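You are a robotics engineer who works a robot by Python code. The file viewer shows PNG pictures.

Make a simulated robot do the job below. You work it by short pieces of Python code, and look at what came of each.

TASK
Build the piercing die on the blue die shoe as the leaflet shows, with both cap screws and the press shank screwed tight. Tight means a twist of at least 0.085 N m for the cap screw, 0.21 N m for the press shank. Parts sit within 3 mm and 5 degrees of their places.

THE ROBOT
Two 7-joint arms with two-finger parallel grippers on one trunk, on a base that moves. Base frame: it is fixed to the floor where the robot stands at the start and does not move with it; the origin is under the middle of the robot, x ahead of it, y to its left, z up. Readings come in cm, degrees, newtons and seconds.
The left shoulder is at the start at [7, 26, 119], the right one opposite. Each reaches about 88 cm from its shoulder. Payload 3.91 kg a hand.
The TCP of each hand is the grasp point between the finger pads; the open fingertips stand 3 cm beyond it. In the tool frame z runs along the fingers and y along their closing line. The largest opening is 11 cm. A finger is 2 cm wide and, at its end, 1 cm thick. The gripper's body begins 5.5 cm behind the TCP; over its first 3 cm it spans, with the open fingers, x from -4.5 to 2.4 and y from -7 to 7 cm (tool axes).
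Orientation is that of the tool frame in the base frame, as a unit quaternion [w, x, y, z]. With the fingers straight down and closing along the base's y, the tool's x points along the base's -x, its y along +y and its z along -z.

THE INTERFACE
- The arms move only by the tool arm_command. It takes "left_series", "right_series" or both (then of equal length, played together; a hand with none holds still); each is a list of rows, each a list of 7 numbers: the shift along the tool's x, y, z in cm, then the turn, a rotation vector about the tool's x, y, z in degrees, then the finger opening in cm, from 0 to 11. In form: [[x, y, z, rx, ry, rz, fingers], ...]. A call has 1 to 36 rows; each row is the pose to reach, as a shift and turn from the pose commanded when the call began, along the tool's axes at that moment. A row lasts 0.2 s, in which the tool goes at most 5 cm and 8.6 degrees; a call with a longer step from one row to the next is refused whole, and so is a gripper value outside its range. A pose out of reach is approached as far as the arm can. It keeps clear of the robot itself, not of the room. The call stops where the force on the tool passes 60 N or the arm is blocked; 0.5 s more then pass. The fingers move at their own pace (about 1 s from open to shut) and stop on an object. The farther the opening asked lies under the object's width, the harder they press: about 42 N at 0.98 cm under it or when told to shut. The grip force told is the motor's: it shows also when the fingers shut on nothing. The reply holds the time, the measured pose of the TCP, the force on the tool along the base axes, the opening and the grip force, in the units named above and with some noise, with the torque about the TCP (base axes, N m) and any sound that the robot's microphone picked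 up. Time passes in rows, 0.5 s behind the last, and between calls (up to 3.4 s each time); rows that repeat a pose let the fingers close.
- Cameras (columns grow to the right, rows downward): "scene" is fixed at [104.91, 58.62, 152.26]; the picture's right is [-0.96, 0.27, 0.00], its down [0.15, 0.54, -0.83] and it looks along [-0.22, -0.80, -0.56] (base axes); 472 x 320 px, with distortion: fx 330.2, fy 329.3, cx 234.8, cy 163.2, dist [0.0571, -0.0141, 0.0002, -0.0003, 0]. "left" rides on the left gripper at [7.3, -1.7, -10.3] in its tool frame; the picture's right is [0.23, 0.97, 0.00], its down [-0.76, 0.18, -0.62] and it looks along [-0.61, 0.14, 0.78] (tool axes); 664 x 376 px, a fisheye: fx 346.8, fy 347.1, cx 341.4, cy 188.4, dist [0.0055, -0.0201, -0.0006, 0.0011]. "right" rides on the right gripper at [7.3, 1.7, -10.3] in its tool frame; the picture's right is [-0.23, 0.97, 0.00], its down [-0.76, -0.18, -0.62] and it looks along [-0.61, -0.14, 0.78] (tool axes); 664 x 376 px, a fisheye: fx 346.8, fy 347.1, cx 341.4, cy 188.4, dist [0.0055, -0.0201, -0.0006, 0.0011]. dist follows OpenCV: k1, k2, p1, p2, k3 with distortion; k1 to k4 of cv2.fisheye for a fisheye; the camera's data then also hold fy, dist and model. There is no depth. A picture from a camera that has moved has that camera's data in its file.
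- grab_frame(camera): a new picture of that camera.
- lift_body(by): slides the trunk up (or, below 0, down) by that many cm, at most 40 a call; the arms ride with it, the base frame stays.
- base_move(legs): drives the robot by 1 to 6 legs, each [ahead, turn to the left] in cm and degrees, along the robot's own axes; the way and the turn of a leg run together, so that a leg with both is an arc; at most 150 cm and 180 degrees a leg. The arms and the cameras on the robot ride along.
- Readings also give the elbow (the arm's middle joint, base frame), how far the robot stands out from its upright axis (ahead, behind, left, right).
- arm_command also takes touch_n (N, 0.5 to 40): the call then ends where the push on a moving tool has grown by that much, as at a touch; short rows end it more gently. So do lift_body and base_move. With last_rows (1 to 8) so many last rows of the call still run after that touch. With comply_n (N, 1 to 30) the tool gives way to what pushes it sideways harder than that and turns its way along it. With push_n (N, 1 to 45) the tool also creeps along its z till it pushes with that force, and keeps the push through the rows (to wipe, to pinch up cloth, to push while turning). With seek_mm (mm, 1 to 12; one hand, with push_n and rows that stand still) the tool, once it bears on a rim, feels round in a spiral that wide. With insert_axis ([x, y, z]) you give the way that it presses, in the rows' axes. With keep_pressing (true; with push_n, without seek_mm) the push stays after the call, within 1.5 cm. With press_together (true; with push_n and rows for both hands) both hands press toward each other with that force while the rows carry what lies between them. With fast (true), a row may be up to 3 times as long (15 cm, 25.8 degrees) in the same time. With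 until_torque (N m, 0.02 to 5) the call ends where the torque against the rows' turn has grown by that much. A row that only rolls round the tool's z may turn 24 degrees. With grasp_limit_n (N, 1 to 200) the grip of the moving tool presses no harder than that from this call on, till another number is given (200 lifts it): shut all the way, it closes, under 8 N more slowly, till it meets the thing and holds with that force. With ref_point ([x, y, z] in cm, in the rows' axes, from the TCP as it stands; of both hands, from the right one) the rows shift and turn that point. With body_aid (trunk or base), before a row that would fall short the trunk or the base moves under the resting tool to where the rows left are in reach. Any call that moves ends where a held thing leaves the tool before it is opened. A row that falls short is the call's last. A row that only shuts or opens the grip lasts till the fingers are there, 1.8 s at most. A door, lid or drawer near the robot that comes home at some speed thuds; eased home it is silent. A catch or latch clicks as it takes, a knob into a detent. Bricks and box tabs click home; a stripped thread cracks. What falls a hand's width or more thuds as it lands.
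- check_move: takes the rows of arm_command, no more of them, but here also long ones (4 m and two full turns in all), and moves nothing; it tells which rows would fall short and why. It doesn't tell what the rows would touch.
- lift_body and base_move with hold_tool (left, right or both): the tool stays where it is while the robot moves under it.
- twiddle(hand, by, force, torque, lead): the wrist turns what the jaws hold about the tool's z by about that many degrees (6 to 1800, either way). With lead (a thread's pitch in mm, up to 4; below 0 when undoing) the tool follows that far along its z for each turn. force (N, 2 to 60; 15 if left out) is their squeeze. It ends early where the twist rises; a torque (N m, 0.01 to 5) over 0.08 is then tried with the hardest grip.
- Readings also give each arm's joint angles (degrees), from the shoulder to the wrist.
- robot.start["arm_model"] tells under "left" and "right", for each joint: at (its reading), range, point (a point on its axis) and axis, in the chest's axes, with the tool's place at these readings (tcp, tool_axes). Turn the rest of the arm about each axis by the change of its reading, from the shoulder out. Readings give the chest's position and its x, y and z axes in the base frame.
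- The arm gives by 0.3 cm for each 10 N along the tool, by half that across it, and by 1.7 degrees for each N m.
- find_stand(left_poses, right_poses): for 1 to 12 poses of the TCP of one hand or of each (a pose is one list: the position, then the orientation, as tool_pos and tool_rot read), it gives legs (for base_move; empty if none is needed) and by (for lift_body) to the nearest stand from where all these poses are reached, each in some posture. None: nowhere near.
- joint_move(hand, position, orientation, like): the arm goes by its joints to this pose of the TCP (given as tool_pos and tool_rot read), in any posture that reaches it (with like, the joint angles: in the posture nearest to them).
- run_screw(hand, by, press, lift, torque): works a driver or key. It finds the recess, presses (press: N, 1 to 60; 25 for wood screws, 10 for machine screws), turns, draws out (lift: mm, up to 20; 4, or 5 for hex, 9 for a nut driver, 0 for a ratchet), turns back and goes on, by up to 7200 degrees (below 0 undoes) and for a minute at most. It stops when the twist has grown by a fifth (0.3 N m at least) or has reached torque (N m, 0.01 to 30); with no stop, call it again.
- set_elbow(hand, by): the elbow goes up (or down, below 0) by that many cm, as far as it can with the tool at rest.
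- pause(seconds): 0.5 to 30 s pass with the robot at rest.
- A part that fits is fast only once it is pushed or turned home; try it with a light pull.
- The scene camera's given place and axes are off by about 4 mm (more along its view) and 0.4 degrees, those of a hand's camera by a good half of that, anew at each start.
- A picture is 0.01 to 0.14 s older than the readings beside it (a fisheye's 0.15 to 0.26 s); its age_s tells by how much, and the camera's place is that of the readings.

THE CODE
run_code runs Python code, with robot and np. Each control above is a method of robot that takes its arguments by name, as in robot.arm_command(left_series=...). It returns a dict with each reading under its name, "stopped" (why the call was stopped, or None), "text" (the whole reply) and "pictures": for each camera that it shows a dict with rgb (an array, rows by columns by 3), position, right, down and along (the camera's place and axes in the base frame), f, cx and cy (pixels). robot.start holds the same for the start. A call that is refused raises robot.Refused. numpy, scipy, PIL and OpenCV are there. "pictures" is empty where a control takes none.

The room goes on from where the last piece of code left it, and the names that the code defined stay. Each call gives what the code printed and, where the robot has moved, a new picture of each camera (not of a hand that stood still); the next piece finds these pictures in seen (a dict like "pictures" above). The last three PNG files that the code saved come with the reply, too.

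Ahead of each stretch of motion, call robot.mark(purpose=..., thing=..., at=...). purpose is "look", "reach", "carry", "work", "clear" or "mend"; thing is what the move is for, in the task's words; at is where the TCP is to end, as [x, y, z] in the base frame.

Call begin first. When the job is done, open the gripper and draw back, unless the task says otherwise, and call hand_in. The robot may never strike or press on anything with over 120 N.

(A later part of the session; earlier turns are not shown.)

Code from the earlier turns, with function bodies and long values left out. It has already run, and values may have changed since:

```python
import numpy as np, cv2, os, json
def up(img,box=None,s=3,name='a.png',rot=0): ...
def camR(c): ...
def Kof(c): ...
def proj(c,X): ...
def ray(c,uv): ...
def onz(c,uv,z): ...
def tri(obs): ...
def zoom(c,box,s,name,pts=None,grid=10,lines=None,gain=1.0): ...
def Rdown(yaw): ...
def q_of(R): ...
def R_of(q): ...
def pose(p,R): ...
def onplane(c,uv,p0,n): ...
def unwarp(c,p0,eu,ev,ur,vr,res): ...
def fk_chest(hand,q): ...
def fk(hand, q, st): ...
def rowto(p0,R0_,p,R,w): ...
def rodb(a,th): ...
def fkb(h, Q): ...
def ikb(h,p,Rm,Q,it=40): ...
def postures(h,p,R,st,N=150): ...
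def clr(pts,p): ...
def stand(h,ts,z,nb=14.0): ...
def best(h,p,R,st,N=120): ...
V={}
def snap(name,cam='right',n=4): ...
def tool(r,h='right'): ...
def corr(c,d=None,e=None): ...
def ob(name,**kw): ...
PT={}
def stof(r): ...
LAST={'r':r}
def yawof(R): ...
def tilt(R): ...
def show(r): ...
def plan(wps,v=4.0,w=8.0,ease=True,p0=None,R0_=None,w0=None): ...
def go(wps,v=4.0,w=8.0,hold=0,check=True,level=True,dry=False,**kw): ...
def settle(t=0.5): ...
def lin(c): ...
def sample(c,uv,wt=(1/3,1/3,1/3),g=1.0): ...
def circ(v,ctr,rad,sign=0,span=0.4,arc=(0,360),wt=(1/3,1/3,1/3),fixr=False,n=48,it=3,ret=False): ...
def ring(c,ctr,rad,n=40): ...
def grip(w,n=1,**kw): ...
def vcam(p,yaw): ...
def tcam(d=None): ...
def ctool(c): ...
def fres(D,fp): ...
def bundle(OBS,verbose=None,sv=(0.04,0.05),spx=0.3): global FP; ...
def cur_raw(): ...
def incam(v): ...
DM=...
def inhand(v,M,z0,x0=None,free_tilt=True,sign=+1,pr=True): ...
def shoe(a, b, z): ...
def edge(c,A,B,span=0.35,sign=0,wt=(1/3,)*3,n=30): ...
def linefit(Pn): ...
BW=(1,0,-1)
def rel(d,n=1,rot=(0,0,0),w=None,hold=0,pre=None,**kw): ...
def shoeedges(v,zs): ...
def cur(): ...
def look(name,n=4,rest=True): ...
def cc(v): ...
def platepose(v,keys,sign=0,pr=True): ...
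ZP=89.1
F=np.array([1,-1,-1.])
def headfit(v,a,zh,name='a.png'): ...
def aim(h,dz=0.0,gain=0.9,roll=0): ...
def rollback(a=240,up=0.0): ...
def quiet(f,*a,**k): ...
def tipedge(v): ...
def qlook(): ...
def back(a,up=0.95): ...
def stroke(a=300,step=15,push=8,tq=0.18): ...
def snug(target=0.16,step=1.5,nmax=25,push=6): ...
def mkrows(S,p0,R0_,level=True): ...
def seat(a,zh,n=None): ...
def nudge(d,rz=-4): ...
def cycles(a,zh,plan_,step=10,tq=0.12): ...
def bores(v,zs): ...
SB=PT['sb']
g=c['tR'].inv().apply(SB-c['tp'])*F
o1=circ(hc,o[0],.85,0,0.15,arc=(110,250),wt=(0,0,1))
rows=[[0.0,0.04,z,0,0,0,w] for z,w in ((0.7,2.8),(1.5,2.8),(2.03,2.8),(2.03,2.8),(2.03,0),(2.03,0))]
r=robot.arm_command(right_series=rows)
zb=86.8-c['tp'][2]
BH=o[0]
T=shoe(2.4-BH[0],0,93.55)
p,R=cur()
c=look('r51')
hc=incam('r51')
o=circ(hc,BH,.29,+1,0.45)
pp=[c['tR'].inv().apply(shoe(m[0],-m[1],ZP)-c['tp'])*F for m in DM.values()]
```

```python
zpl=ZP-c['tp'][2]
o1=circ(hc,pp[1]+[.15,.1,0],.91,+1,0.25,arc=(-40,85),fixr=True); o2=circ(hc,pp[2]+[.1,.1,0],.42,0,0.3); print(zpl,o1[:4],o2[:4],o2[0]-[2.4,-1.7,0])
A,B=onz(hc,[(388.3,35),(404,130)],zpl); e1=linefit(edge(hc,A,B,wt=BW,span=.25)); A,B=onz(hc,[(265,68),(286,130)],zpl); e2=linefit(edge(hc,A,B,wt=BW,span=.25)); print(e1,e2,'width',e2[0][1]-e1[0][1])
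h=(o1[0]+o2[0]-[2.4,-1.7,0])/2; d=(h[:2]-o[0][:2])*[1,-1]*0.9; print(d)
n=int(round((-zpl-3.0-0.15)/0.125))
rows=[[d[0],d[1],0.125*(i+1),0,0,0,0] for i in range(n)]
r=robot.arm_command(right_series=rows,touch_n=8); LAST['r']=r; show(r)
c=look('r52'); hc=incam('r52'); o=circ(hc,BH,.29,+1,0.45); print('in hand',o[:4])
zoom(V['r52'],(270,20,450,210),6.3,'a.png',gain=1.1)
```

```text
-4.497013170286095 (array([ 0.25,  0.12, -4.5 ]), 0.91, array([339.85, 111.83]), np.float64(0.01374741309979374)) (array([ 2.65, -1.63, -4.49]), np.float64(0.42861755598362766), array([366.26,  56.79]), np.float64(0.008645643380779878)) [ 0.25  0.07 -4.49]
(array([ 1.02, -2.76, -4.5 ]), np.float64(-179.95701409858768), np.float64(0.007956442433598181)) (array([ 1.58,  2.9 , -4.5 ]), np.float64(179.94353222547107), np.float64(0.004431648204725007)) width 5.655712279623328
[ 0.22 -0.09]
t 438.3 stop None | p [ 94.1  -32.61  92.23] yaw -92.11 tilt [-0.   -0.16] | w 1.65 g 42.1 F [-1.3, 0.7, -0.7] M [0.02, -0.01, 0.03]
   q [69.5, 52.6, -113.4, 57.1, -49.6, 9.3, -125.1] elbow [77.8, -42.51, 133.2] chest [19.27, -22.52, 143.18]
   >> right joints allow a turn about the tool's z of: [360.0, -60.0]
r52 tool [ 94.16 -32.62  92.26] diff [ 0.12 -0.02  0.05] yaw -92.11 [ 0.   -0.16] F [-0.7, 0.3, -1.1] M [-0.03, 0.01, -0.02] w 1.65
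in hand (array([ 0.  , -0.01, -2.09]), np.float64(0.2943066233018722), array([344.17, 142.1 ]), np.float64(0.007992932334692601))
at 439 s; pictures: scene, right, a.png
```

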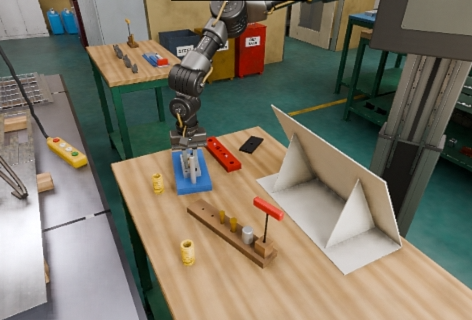

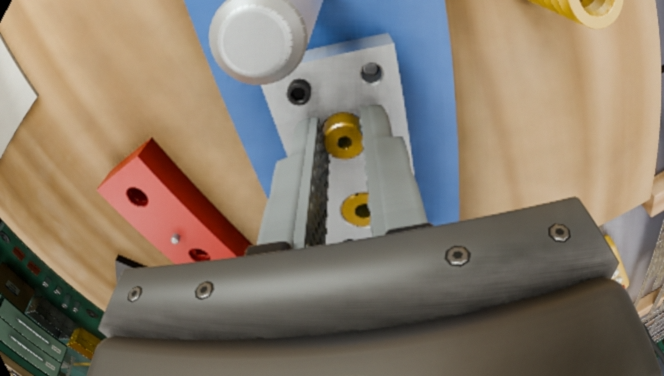

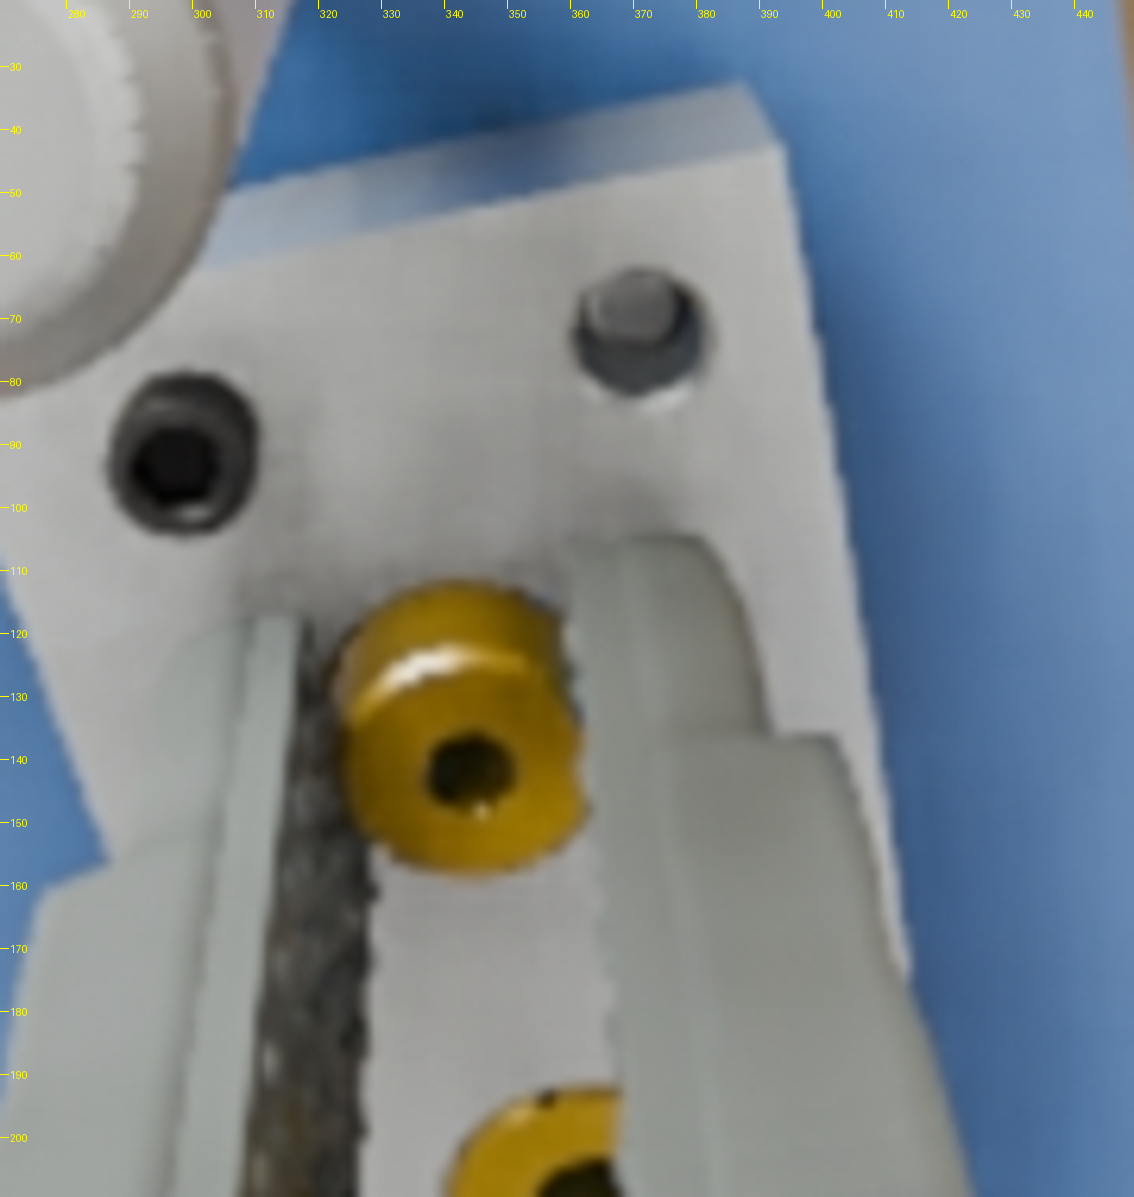

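```python
robot.mark(purpose="clear",thing="small die button",at=[94.2,-32.6,96])
rows=[[0,0,0,0,0,0,2.7]]*3+[[0,0,-z,0,0,0,w] for z,w in ((0.5,2.7),(1.4,3.2),(2.6,4),(3.6,4.6))]
r=robot.arm_command(right_series=rows); LAST['r']=r; LAST['wcmd']=4.6; show(r)
c=look('r53'); hc=incam('r53')
pp=[c['tR'].inv().apply(shoe(m[0],-m[1],ZP)-c['tp'])*F for m in DM.values()]
zoom(V['r53'],(270,20,450,210),6.3,'a.png',gain=1.1,pts=proj(hc,pp))
KS=[('spr1',(105.34,-27.72,91.5)),('spr2',(100.63,2.14,91.5)),('p1hi',(93.75,-43.85,104.3)),('p1lo',(93.75,-43.85,94)),('p2hi',(94.37,-26.28,104.3)),('p2lo',(94.37,-26.28,94))]
print([k for k,_ in KS])
for h in (48,54,60,66):
    for z in (131,136,143):
        out=[]
        for k,p in KS:
            b=best('right',p,Rdown(268),(19.3,-22.5,h,z),150); out.append('--' if b is None else '%d(%d)'%(b[0],b[2]))
        print(h,z,out)
```

```text
t 440.9 stop None | p [ 94.18 -32.75  95.82] yaw -92.11 tilt [-0.01 -0.32] | w 4.58 g 0.0 F [-0.2, 0.1, -0.2] M [0.0, -0.03, 0.0]
   q [74.3, 56.2, -112.8, 63.4, -53.9, 7.1, -124.4] elbow [78.52, -44.2, 135.83] chest [19.27, -22.54, 143.18]
   >> right joints allow a turn about the tool's z of: [320.0, -60.0]
r53 tool [ 94.23 -32.74  95.84] diff [ 0.12 -0.02 -0.03] yaw -92.13 [ 0.07 -0.27] F [-0.9, 0.0, 0.2] M [0.0, -0.03, -0.02] w 4.58
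['spr1', 'spr2', 'p1hi', 'p1lo', 'p2hi', 'p2lo']
48 131 ['12(14)', '--', '--', '6(29)', '11(23)', '19(23)']
48 136 ['2(14)', '--', '3(29)', '11(29)', '15(23)', '26(23)']
48 143 ['--', '--', '8(29)', '18(29)', '23(23)', '33(23)']
54 131 ['23(17)', '--', '--', '8(28)', '7(23)', '16(23)']
54 136 ['19(17)', '--', '13(29)', '10(29)', '14(23)', '19(23)']
54 143 ['--', '--', '9(29)', '18(29)', '17(23)', '24(23)']
60 131 ['22(18)', '--', '--', '14(28)', '--', '6(22)']
60 136 ['27(19)', '--', '--', '11(28)', '3(23)', '11(23)']
60 143 ['14(18)', '--', '5(29)', '18(29)', '8(23)', '18(23)']
66 131 ['13(16)', '18(14)', '--', '0(25)', '--', '7(21)']
66 136 ['20(18)', '7(15)', '--', '7(27)', '--', '11(23)']
66 143 ['23(20)', '--', '1(29)', '17(29)', '9(23)', '17(23)']
at 441 s; pictures: scene, right, a.png
```

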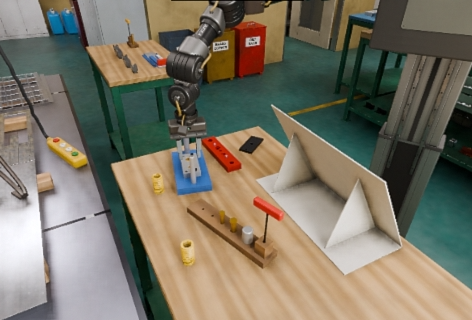

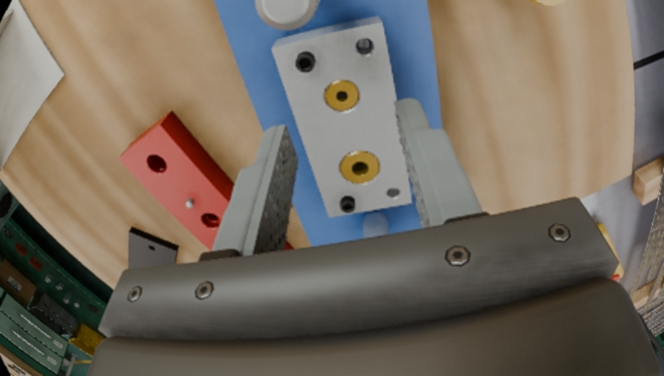

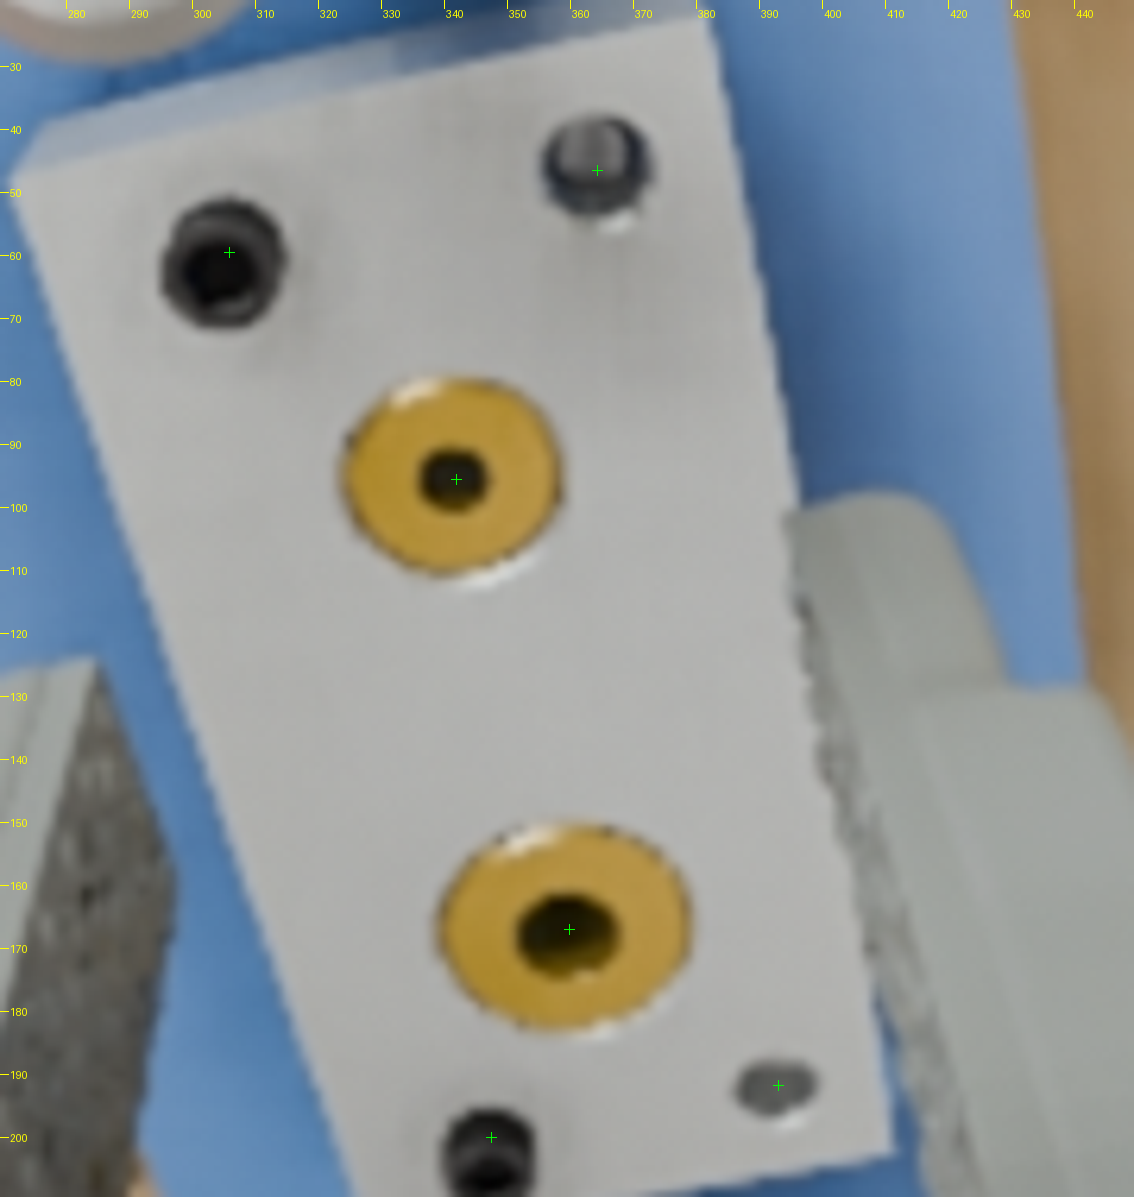

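```python
S1=PT['spr1']
robot.mark(purpose="reach",thing="spring",at=[S1[0],S1[1],91.2])
go([((96.5,-32.5,98.2),268,4.8),((100,-31,98.5),268,4.8)],v=2.5)
r=robot.base_move(legs=[[0,14]],hold_tool='right'); LAST['r']=r; show(r); print(r['robot x, y, heading'])
r=robot.lift_body(by=-4.2,hold_tool='right'); LAST['r']=r; show(r)
r=go([((S1[0],S1[1],96.5),268,4.8),((S1[0],S1[1],94.8),268,4.8)],v=2.5,hold=1)
c=look('r54'); hc=incam('r54'); g=c['tR'].inv().apply(S1-c['tp'])*F
zoom(V['r54'],(270,30,430,190),7,'a.png',gain=1.0,lines=[ring(hc,g,1.0),ring(hc,g,1.5),ring(hc,g-[0,0,5.8],1.5)])
```

```text
t 443.2 stop None | p [100.   -30.65  98.32] yaw -92.11 tilt [-0.32  0.49] | w 4.77 g 0.1 F [0.0, -0.8, -0.1] M [-0.01, 0.0, -0.01]
   q [76.5, 45.8, -117.1, 39.6, -57.2, 21.2, -133.5] elbow [79.19, -37.32, 135.29] chest [19.29, -22.52, 143.16]
   >> right joints allow a turn about the tool's z of: [350.0, -60.0]
t 446.2 stop None | p [100.01 -31.13  98.54] yaw -92.11 tilt [-0.07  0.41] | w 4.77 g 0.2 F [-0.2, -0.2, -0.7] M [-0.02, 0.01, 0.0]
   q [72.3, 71.6, -112.0, 58.2, -52.8, 14.6, -129.4] elbow [81.37, -39.63, 137.48] chest [19.25, -22.51, 143.16]
[19.06, -22.08, 55.8]
t 447.7 stop None | p [100.   -31.16  98.44] yaw -92.11 tilt [-0.07  0.41] | w 4.77 g 0.1 F [0.3, -0.3, 0.0] M [-0.01, -0.02, -0.01]
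   q [78.8, 75.1, -110.3, 62.4, -60.3, 11.5, -131.2] elbow [81.2, -41.29, 135.62] chest [19.35, -22.47, 139.04]
t 449.4 stop None | p [105.22 -27.61  94.76] yaw -92.11 tilt [ 0.08 -0.08] | w 4.77 g 0.3 F [-0.2, 0.7, 0.0] M [0.01, 0.0, 0.0]
   q [70.1, 53.6, -120.5, 23.4, -54.9, 35.0, -137.4] elbow [81.05, -28.8, 129.2] chest [19.35, -22.46, 139.04]
   >> right joints allow a turn about the tool's z of: [310.0, -50.0]
r54 tool [105.32 -27.64  94.67] diff [ 0.18  0.   -0.09] yaw -92.12 [ 0.09 -0.06] F [0.8, -0.6, -0.8] M [0.0, 0.04, 0.01] w 4.77
at 450 s; pictures: scene, right, left, a.png
```

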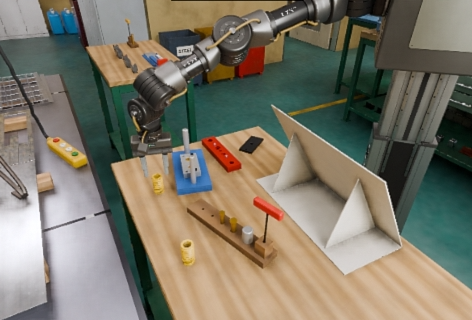

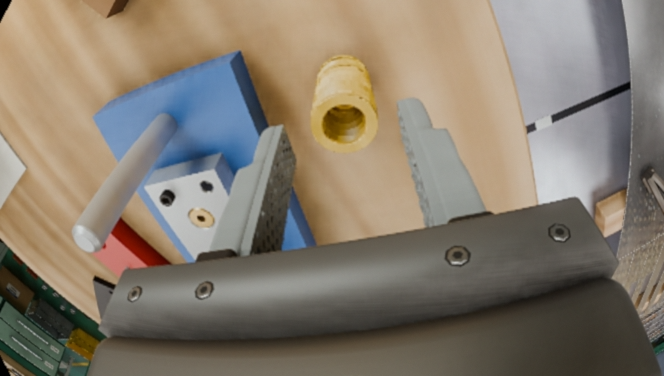

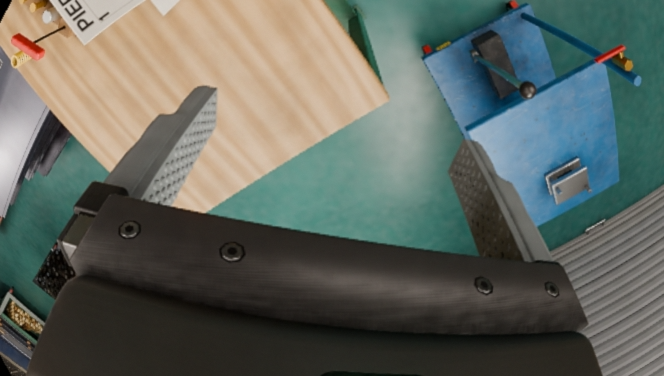

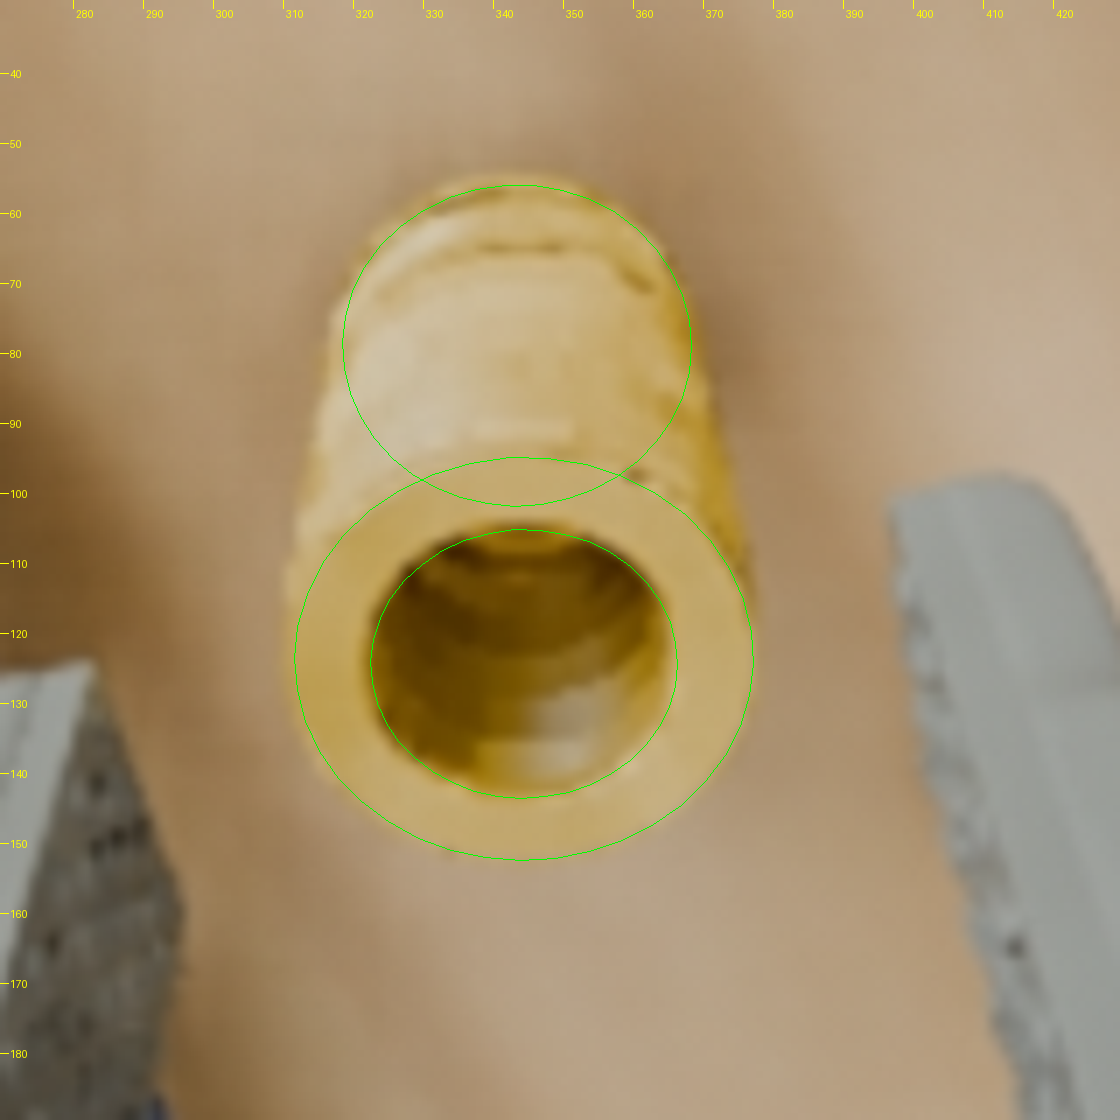

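```python
o=circ(hc,g,1.0,+1,0.15,arc=(-110,130)); print(g,o[:4])
r=robot.lift_body(by=-3.3); LAST['r']=r; show(r)
c=look('r55'); hc=incam('r55'); g=c['tR'].inv().apply(S1-c['tp'])*F; o=circ(hc,g,1.0,+1,0.2,arc=(-110,130)); print(g,o[:4])
d=o[0][:2]*[1,-1]
rows=[[d[0],d[1],0,0,0,0,w] for w in (4.2,4.2,0,0)]
r=robot.arm_command(right_series=rows,grasp_limit_n=25); LAST['r']=r; LAST['wcmd']=0; show(r)
robot.mark(purpose="carry",thing="spring",at=shoe(8.8,0,93.8).tolist())
rows=[[0,0,-z,0,0,0,0] for z in (0.2,0.6,1.2,2,3)]
r=robot.arm_command(right_series=rows); LAST['r']=r; show(r)
c=look('r56'); hc=incam('r56'); o=circ(hc,(0,0,g[2]),1.0,+1,0.2,arc=(-110,130)); print('in hand',o[:4]); BH=o[0]
zoom(V['r56'],(270,50,430,210),7,'a.png',gain=1.0,lines=[ring(hc,BH,1.0),ring(hc,BH,1.5),ring(hc,BH-[0,0,5.87],1.5)])
```

```text
[-0.08 -0.02 -3.73] (array([-0.04, -0.  , -3.73]), np.float64(1.0096694994085704), array([343.81, 124.19]), np.float64(0.007067066224281993))
t 451.1 stop None | p [105.21 -27.76  91.49] yaw -92.11 tilt [ 0.08 -0.24] | w 4.77 g 0.0 F [-0.3, 0.1, 0.3] M [0.01, 0.01, -0.01]
   q [70.0, 53.7, -121.4, 23.8, -54.1, 35.4, -136.5] elbow [81.24, -28.82, 126.09] chest [19.15, -22.53, 135.91]
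r55 tool [105.36 -27.67  91.4 ] diff [ 0.09  0.01 -0.03] yaw -92.14 [ 0.11 -0.15] F [0.7, -0.2, 0.8] M [0.03, -0.01, 0.03] w 4.77
[-0.06  0.02 -0.46] (array([-0.1 ,  0.01, -0.46]), np.float64(1.0360047249457094), array([344.53, 166.76]), np.float64(0.009362308233967834))
t 453.9 stop None | p [105.4  -27.66  91.69] yaw -92.11 tilt [-0.08 -0.08] | w 2.99 g 24.3 F [0.0, -0.5, -2.4] M [-0.02, -0.01, 0.0]
   q [70.5, 54.1, -120.9, 24.6, -54.6, 34.7, -136.9] elbow [81.67, -29.09, 126.4] chest [19.4, -22.42, 136.08]
   >> right joints allow a turn about the tool's z of: [310.0, -50.0]
t 455.3 stop None | p [105.19 -27.8   94.75] yaw -92.11 tilt [-0.08 -0.08] | w 2.99 g 24.8 F [-0.9, -0.5, -0.5] M [-0.01, 0.01, -0.02]
   q [76.5, 58.7, -117.8, 32.5, -60.1, 27.8, -138.9] elbow [82.14, -31.16, 129.29] chest [19.37, -22.41, 136.08]
   >> right joints allow a turn about the tool's z of: [320.0, -50.0]
r56 tool [105.28 -27.79  94.67] diff [ 0.1   0.02 -0.15] yaw -92.08 [-0.02 -0.08] F [-0.5, -1.3, -0.7] M [0.02, 0.05, 0.0] w 2.99
in hand (array([ 0.05, -0.  , -0.46]), np.float64(1.0017905863872818), array([344.04, 163.57]), np.float64(0.01049300091427338))
at 456 s; pictures: scene, right, left, a.png
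```

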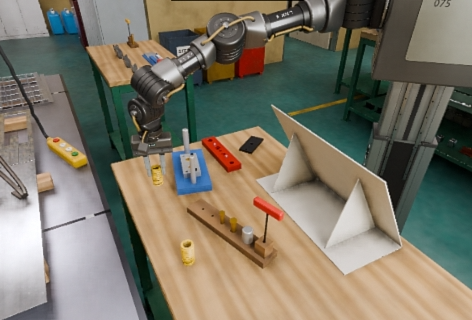

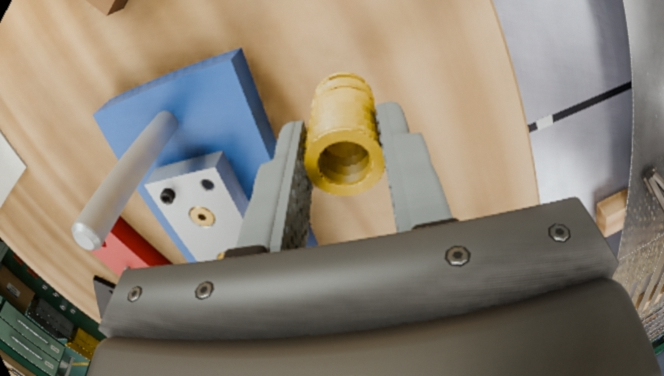

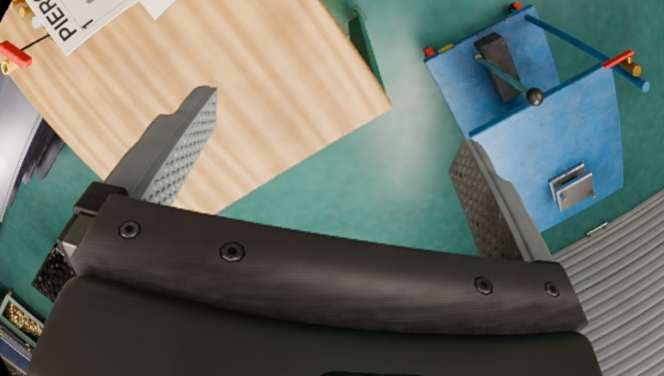

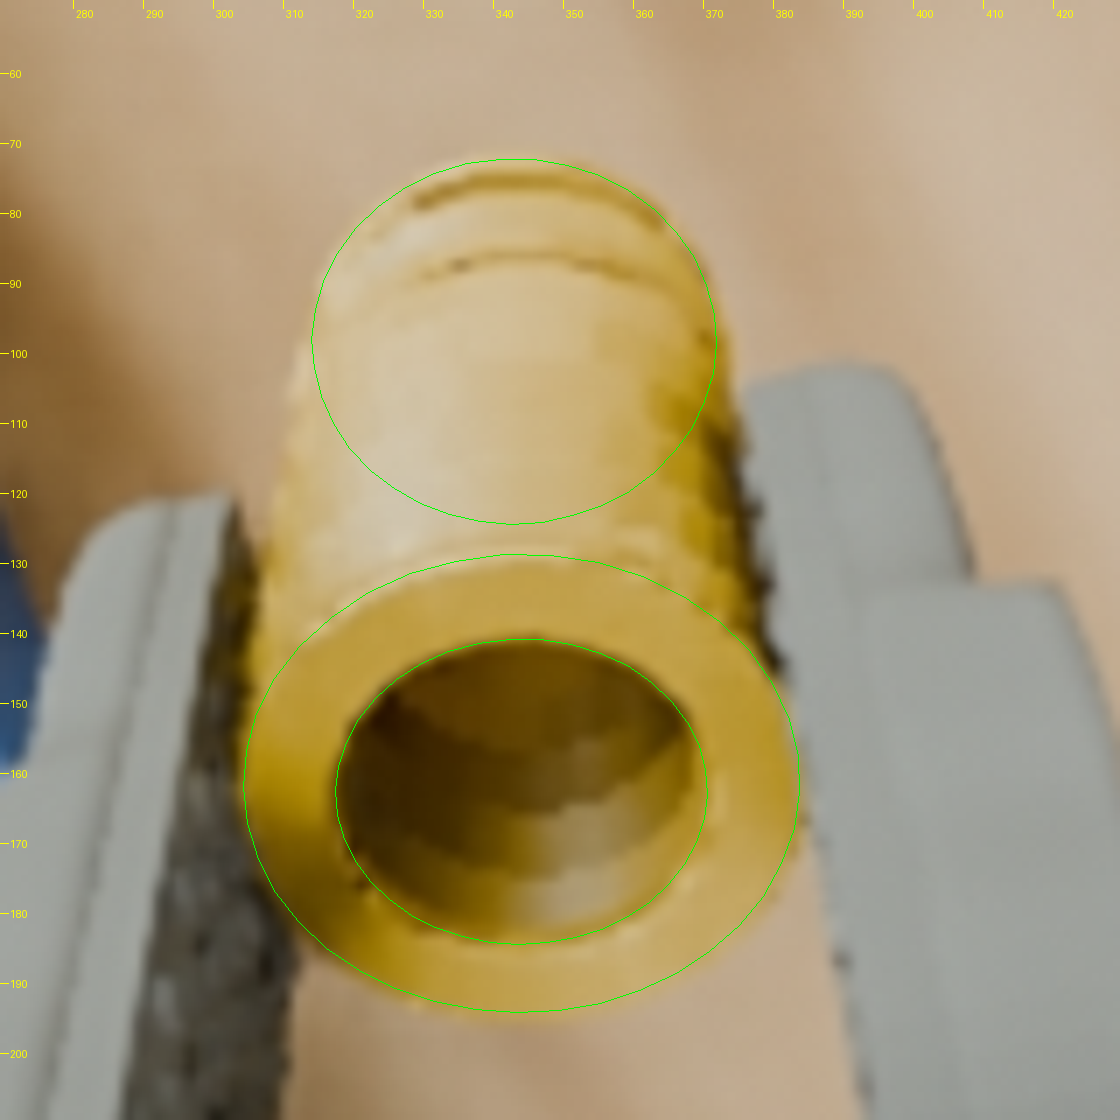

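```python
r=robot.lift_body(by=6.0); LAST['r']=r; show(r)
P2=PT['post2top']
if r['right_width']>2.5:
    go([((101.5,-27.2,104.4),268,0),((P2[0],P2[1],104.6),268,0),((P2[0],P2[1],104.3),268,0)],v=2.5,hold=1)
    c=look('r57'); hc=incam('r57'); g=c['tR'].inv().apply(P2-c['tp'])*F; print(g)
    zoom(V['r57'],(260,0,440,210),5.5,'a.png',gain=1.0,lines=[ring(hc,g,.77),ring(hc,c['tR'].inv().apply([P2[0],P2[1],87.4]-c['tp'])*F,.77),ring(hc,BH-[0,0,5.87],1.5)])
```

```text
t 457.2 stop None | p [105.28 -27.58 100.6 ] yaw -92.11 tilt [-0.   -0.16] | w 2.99 g 24.7 F [-1.3, -0.1, -0.9] M [0.01, -0.03, 0.01]
   q [76.8, 58.7, -117.9, 32.3, -60.4, 27.8, -139.2] elbow [81.98, -31.37, 135.2] chest [19.27, -22.46, 141.61]
t 459.2 stop None | p [ 94.39 -26.44 104.52] yaw -92.11 tilt [-0.08 -0.08] | w 2.99 g 24.9 F [0.2, 0.5, -0.6] M [0.0, 0.0, 0.02]
   q [84.5, 78.8, -106.6, 83.0, -68.1, 1.5, -117.3] elbow [80.47, -43.45, 139.58] chest [19.31, -22.49, 141.78]
   >> right joints allow a turn about the tool's z of: [290.0, -50.0]
r57 tool [ 94.42 -26.41 104.45] diff [ 0.06 -0.04 -0.1 ] yaw -92.12 [-0.07 -0.03] F [0.6, 0.6, -1.1] M [-0.01, -0.02, 0.0] w 2.99
[ 0.13  0.04 -7.28]
at 460 s; pictures: scene, right, left, a.png
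```

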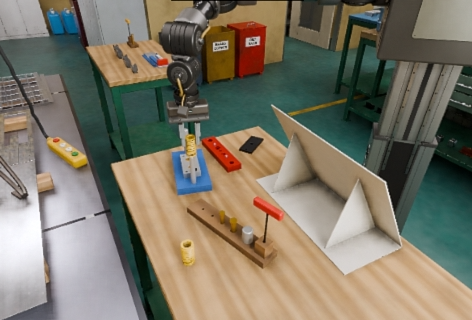

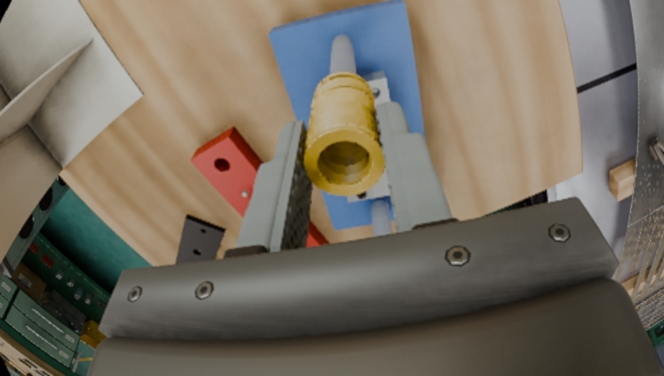

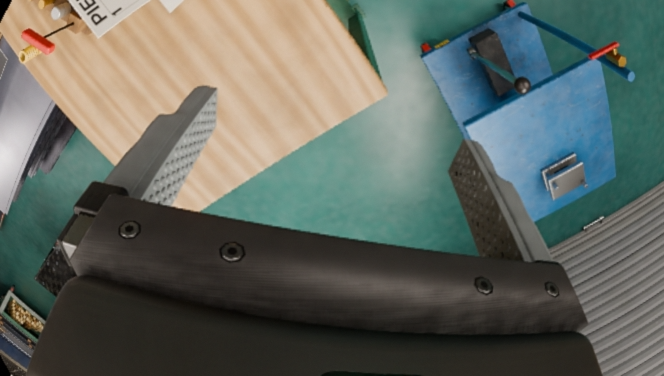

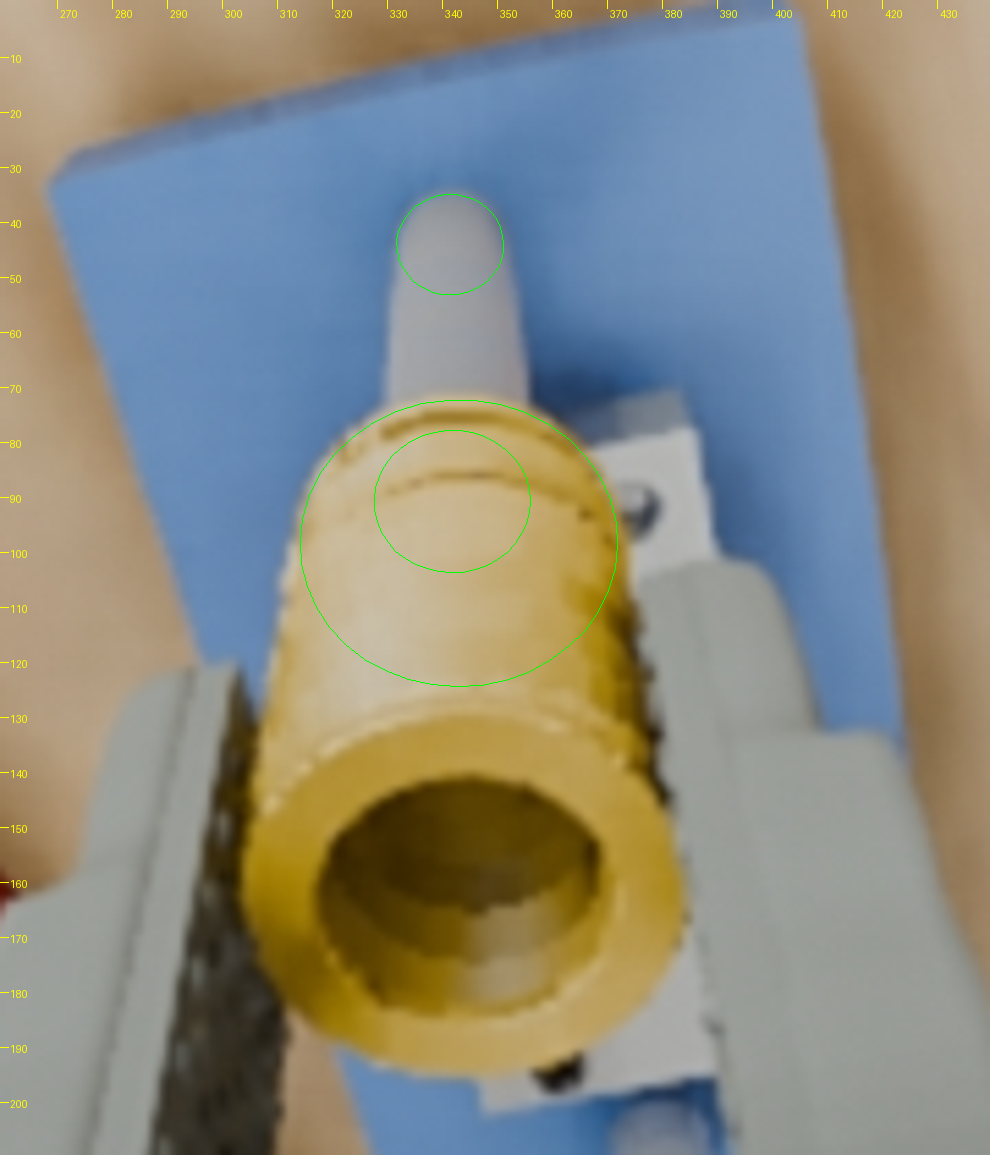

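```python
zs=list(np.arange(0.25,1.8,0.25))+list(np.arange(2.2,10.2,0.48))+list(np.arange(10.2,11.1,0.16))
print(len(zs))
r=robot.arm_command(right_series=[[0.13,0,float(z),0,0,0,0] for z in zs],touch_n=5); LAST['r']=r; show(r)
c=look('r58')
zoom(V['r58'],(260,40,440,250),5,'a.png',gain=1.0)
```

```text
30
t 466.2 stop stopped in row 30 (right hand): the force on the tool changed by as much as was asked; the commanded pose now lies on the row's line, as far along as the tool got | p [ 94.39 -26.13  93.98] yaw -92.11 tilt [-0.08 -0.08] | w 2.99 g 23.9 F [0.1, -0.5, 0.8] M [0.03, -0.05, -0.01]
   q [68.7, 70.6, -109.2, 72.3, -50.3, 4.3, -117.5] elbow [81.44, -39.22, 134.98] chest [19.27, -22.48, 141.77]
   >> right joints allow a turn about the tool's z of: [300.0, -60.0]
   >> stopped in row 30 (right hand): the force on the tool changed by as much as was asked; the commanded pose now lies on the row's line, as far along as the tool got
r58 tool [ 94.37 -26.12  93.95] diff [-0.07  0.02 -0.06] yaw -92.12 [-0.02 -0.02] F [0.4, -0.2, 0.1] M [0.03, 0.02, -0.01] w 2.99
at 467 s; pictures: scene, right, a.png
```

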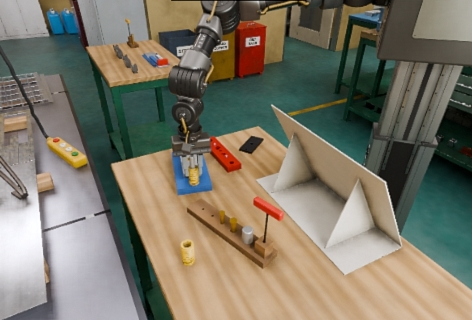

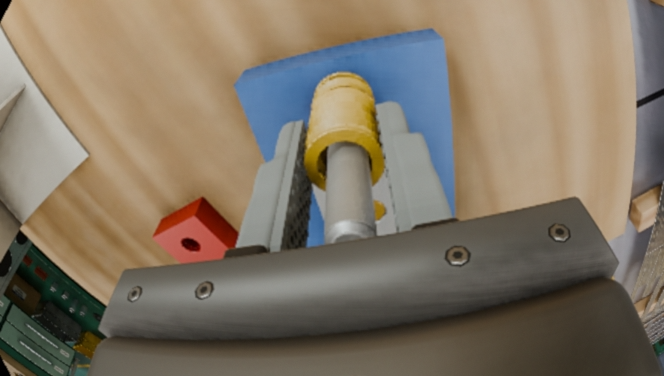

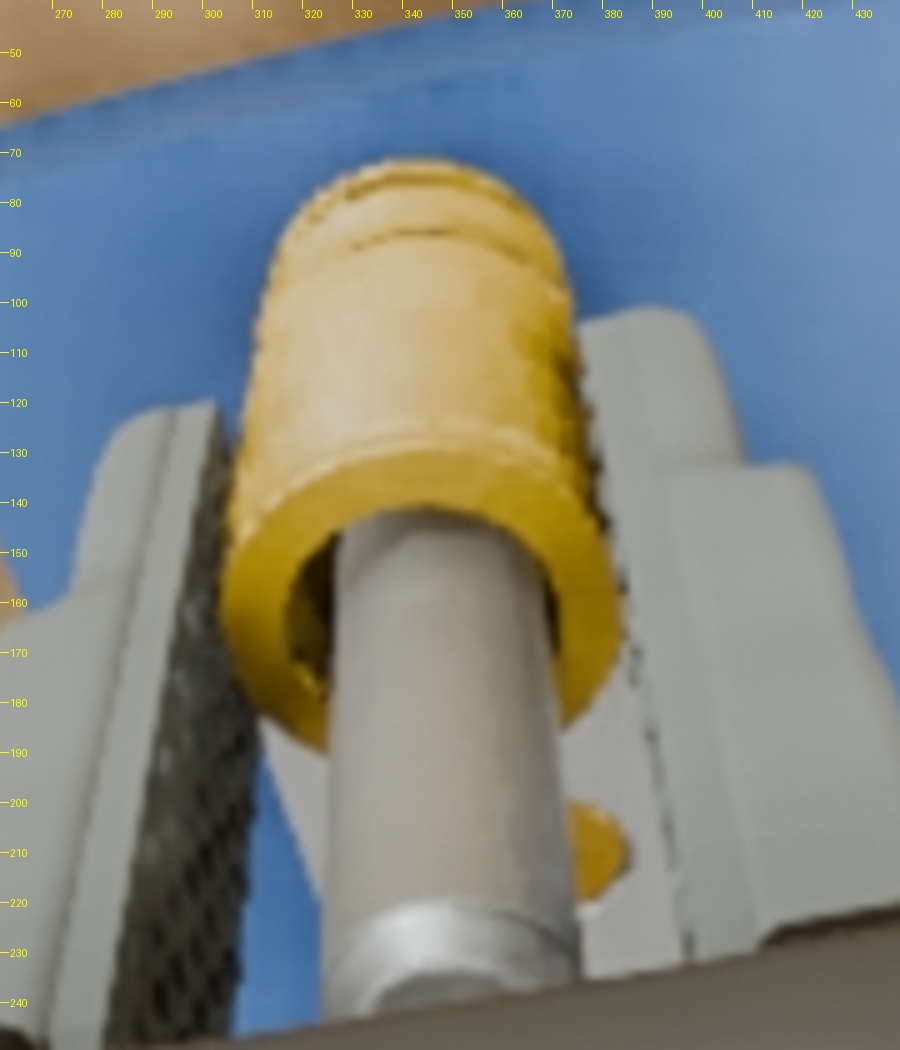

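```python
robot.mark(purpose="clear",thing="spring",at=[94.4,-26.1,101.5])
rows=[[0,0,0,0,0,0,4.8]]*3+[[0,0,-z,0,0,0,4.8] for z in (0.8,2.4,4.6,6.6,7.8)]
r=robot.arm_command(right_series=rows); LAST['r']=r; LAST['wcmd']=4.8; show(r)
S2=PT['spr2']
robot.mark(purpose="reach",thing="spring",at=[S2[0],S2[1],91.5])
go([((100.5,-16,102),262,4.8)],v=3)
r=robot.base_move(legs=[[0,12]]); LAST['r']=r; show(r); print(r['robot x, y, heading'])
b=best('right',(S2[0],S2[1],102.5),Rdown(274),stof(r),200); print(b[0],b[1].round(0),b[2])
r=go([((S2[0],S2[1],102.5),274,4.8)],v=2.5,hold=1)
```

```text
t 469.3 stop None | p [ 94.09 -26.25 101.65] yaw -91.62 tilt [ 0.16 -0.  ] | w 4.78 g 0.1 F [0.5, -0.1, 0.4] M [-0.02, 0.02, 0.01]
   q [78.6, 77.3, -105.2, 81.5, -63.6, 1.2, -117.7] elbow [81.1, -42.71, 138.53] chest [19.28, -22.49, 141.78]
   >> right joints allow a turn about the tool's z of: [290.0, -50.0]
t 470.9 stop None | p [100.59 -15.95 102.11] yaw -98.03 tilt [-0.24  0.1 ] | w 4.78 g 0.0 F [-0.3, -0.9, 0.4] M [0.01, 0.04, 0.0]
   q [79.7, 55.9, -105.6, 48.1, -67.9, 11.5, -120.8] elbow [82.56, -28.56, 136.49] chest [19.29, -22.46, 141.78]
   >> right joints allow a turn about the tool's z of: [310.0, -70.0]
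t 472.8 stop None | p [ 97.53   0.89 102.  ] yaw -86.03 tilt [-0.08  0.08] | w 4.78 g 0.0 F [-0.5, 0.2, -0.1] M [0.01, -0.01, 0.0]
   q [79.8, 56.0, -105.5, 48.5, -67.9, 11.3, -120.6] elbow [82.21, -15.53, 136.62] chest [19.35, -22.52, 141.78]
[19.43, -22.47, 68.0]
21.890053199489827 [  82.   46. -124.   29.  -62.   31. -123.] 26.687946944439943
t 474.0 stop None | p [100.58   2.33 102.65] yaw -86.03 tilt [-0.08  0.08] | w 4.78 g 0.1 F [-0.5, -0.6, 0.1] M [0.01, -0.01, 0.02]
   q [79.3, 44.2, -117.9, 22.3, -67.1, 28.8, -130.1] elbow [79.3, -8.71, 134.86] chest [19.3, -22.5, 141.78]
   >> right joints allow a turn about the tool's z of: [300.0, -60.0]
at 474 s; pictures: scene, right, left
```

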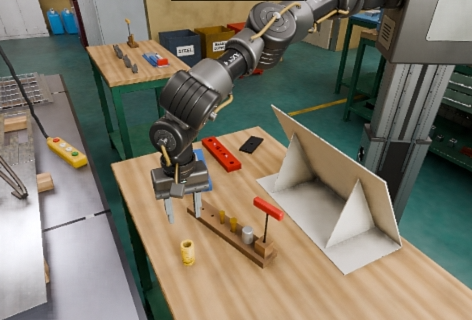

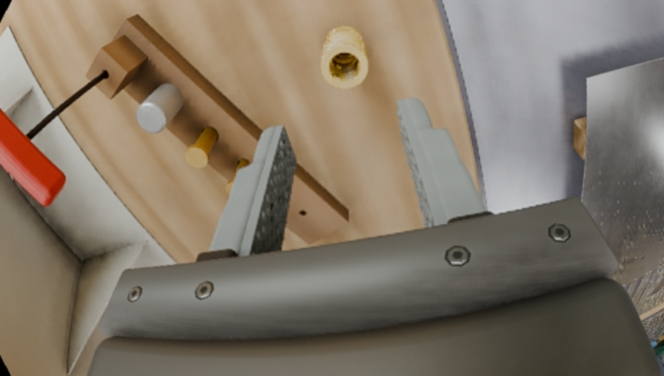

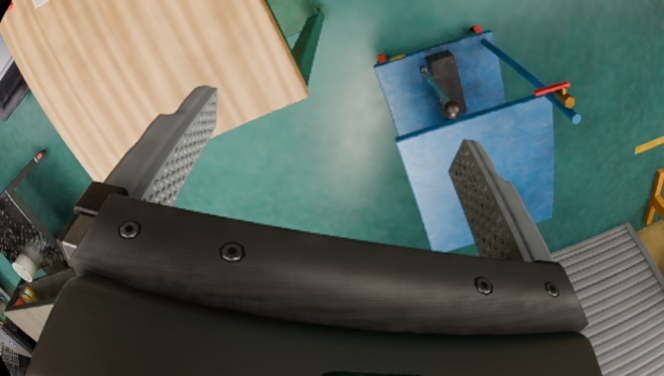

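```python
c=look('r59'); hc=incam('r59'); g=c['tR'].inv().apply(S2-c['tp'])*F; o=circ(hc,g,1.0,+1,0.2,arc=(-110,130)); print(g,o[:4])
for nme,rad in [('shank',1.25),('pu_big',1.0)]:
    oo=circ('r59',PT[nme],rad,0,0.25,wt=(-.5,0,1),arc=(150,330)); print(nme,PT[nme],oo[:4])
assert np.abs(o[0][:2]).max()<0.5
r=robot.lift_body(by=-11.1); LAST['r']=r; show(r)
c=look('r60'); hc=incam('r60'); g=c['tR'].inv().apply(S2-c['tp'])*F; o=circ(hc,g,1.0,+1,0.25,arc=(-110,130)); print(g,o[:4])
d=o[0][:2]*[1,-1]*0.9
rows=[[d[0],d[1],0,0,0,0,w] for w in (4.2,4.2,0,0)]
r=robot.arm_command(right_series=rows); LAST['r']=r; LAST['wcmd']=0; show(r); zg=cur()[0][2]
robot.mark(purpose="carry",thing="spring",at=shoe(-8.8,0,93.9).tolist())
rows=[[0,0,-z,0,0,0,0] for z in (0.2,0.6,1.2,2)]
r=robot.arm_command(right_series=rows); LAST['r']=r; show(r)
c=look('r61'); hc=incam('r61'); o=circ(hc,(0,0,90.92-zg),1.0,+1,0.2,arc=(-110,130)); print('in hand',o[:4]); BH=o[0]
zoom(V['r61'],(270,50,430,210),7,'a.png',gain=1.0,lines=[ring(hc,BH,1.0),ring(hc,BH,1.5),ring(hc,BH-[0,0,5.87],1.5)])
```

```text
r59 tool [100.59   2.25 102.62] diff [-0.02 -0.23 -0.02] yaw -86.04 [-0.12  0.07] F [-0.1, -0.5, 0.3] M [0.01, -0.03, 0.01] w 4.78
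[ -0.12  -0.05 -11.72] (array([ -0.16,  -0.04, -11.72]), np.float64(1.004476539482238), array([343.64,  68.82]), np.float64(0.00660360630009787))
shank [85.15  1.36 90.84] (array([85.04,  1.33, 90.84]), np.float64(1.2733908184101208), array([148.79, 119.94]), np.float64(0.009730946321905631))
pu_big [87.68 -2.99 90.85] (array([87.69, -3.03, 90.85]), np.float64(0.9651550429754548), array([195.92, 159.46]), np.float64(0.019989693114347815))
t 476.4 stop None | p [100.53   2.26  91.47] yaw -86.03 tilt [-0.16 -0.01] | w 4.78 g 0.0 F [0.5, -0.6, -0.8] M [0.01, -0.03, 0.0]
   q [78.8, 43.6, -118.9, 21.1, -66.6, 30.1, -130.1] elbow [78.99, -8.4, 123.59] chest [19.34, -22.43, 130.85]
r60 tool [100.56   2.25  91.5 ] diff [ 0.02 -0.02  0.08] yaw -86.00 [-0.18  0.01] F [0.0, -0.3, -0.1] M [0.01, -0.02, 0.02] w 4.78
[-0.12 -0.06 -0.6 ] (array([-0.09,  0.01, -0.6 ]), np.float64(1.0241416827499745), array([344.64, 164.51]), np.float64(0.007316149983849796))
t 478.9 stop None | p [100.66   2.14  91.35] yaw -85.87 tilt [-0.16 -0.01] | w 2.99 g 24.7 F [0.0, 0.4, 0.1] M [-0.02, -0.01, 0.01]
   q [78.8, 43.6, -119.1, 21.1, -66.6, 30.4, -130.1] elbow [79.26, -8.6, 123.55] chest [19.39, -22.42, 130.85]
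   >> right joints allow a turn about the tool's z of: [300.0, -60.0]
t 480.2 stop None | p [100.66   2.1   93.48] yaw -86.03 tilt [-0.16 -0.01] | w 2.99 g 24.6 F [0.2, -0.1, -1.2] M [-0.01, 0.02, 0.0]
   q [83.0, 47.0, -116.8, 27.7, -69.4, 25.5, -129.5] elbow [80.1, -9.94, 125.33] chest [19.32, -22.41, 130.31]
   >> right joints allow a turn about the tool's z of: [310.0, -60.0]
r61 tool [100.63   2.15  93.38] diff [ 0.01 -0.   -0.14] yaw -85.99 [-0.2 -0. ] F [0.5, -0.1, -0.5] M [-0.01, 0.03, 0.03] w 2.99
in hand (array([ 0.02, -0.  , -0.48]), np.float64(1.021426958398241), array([344.18, 163.83]), np.float64(0.00700896622779823))
at 481 s; pictures: scene, right, left, a.png
```

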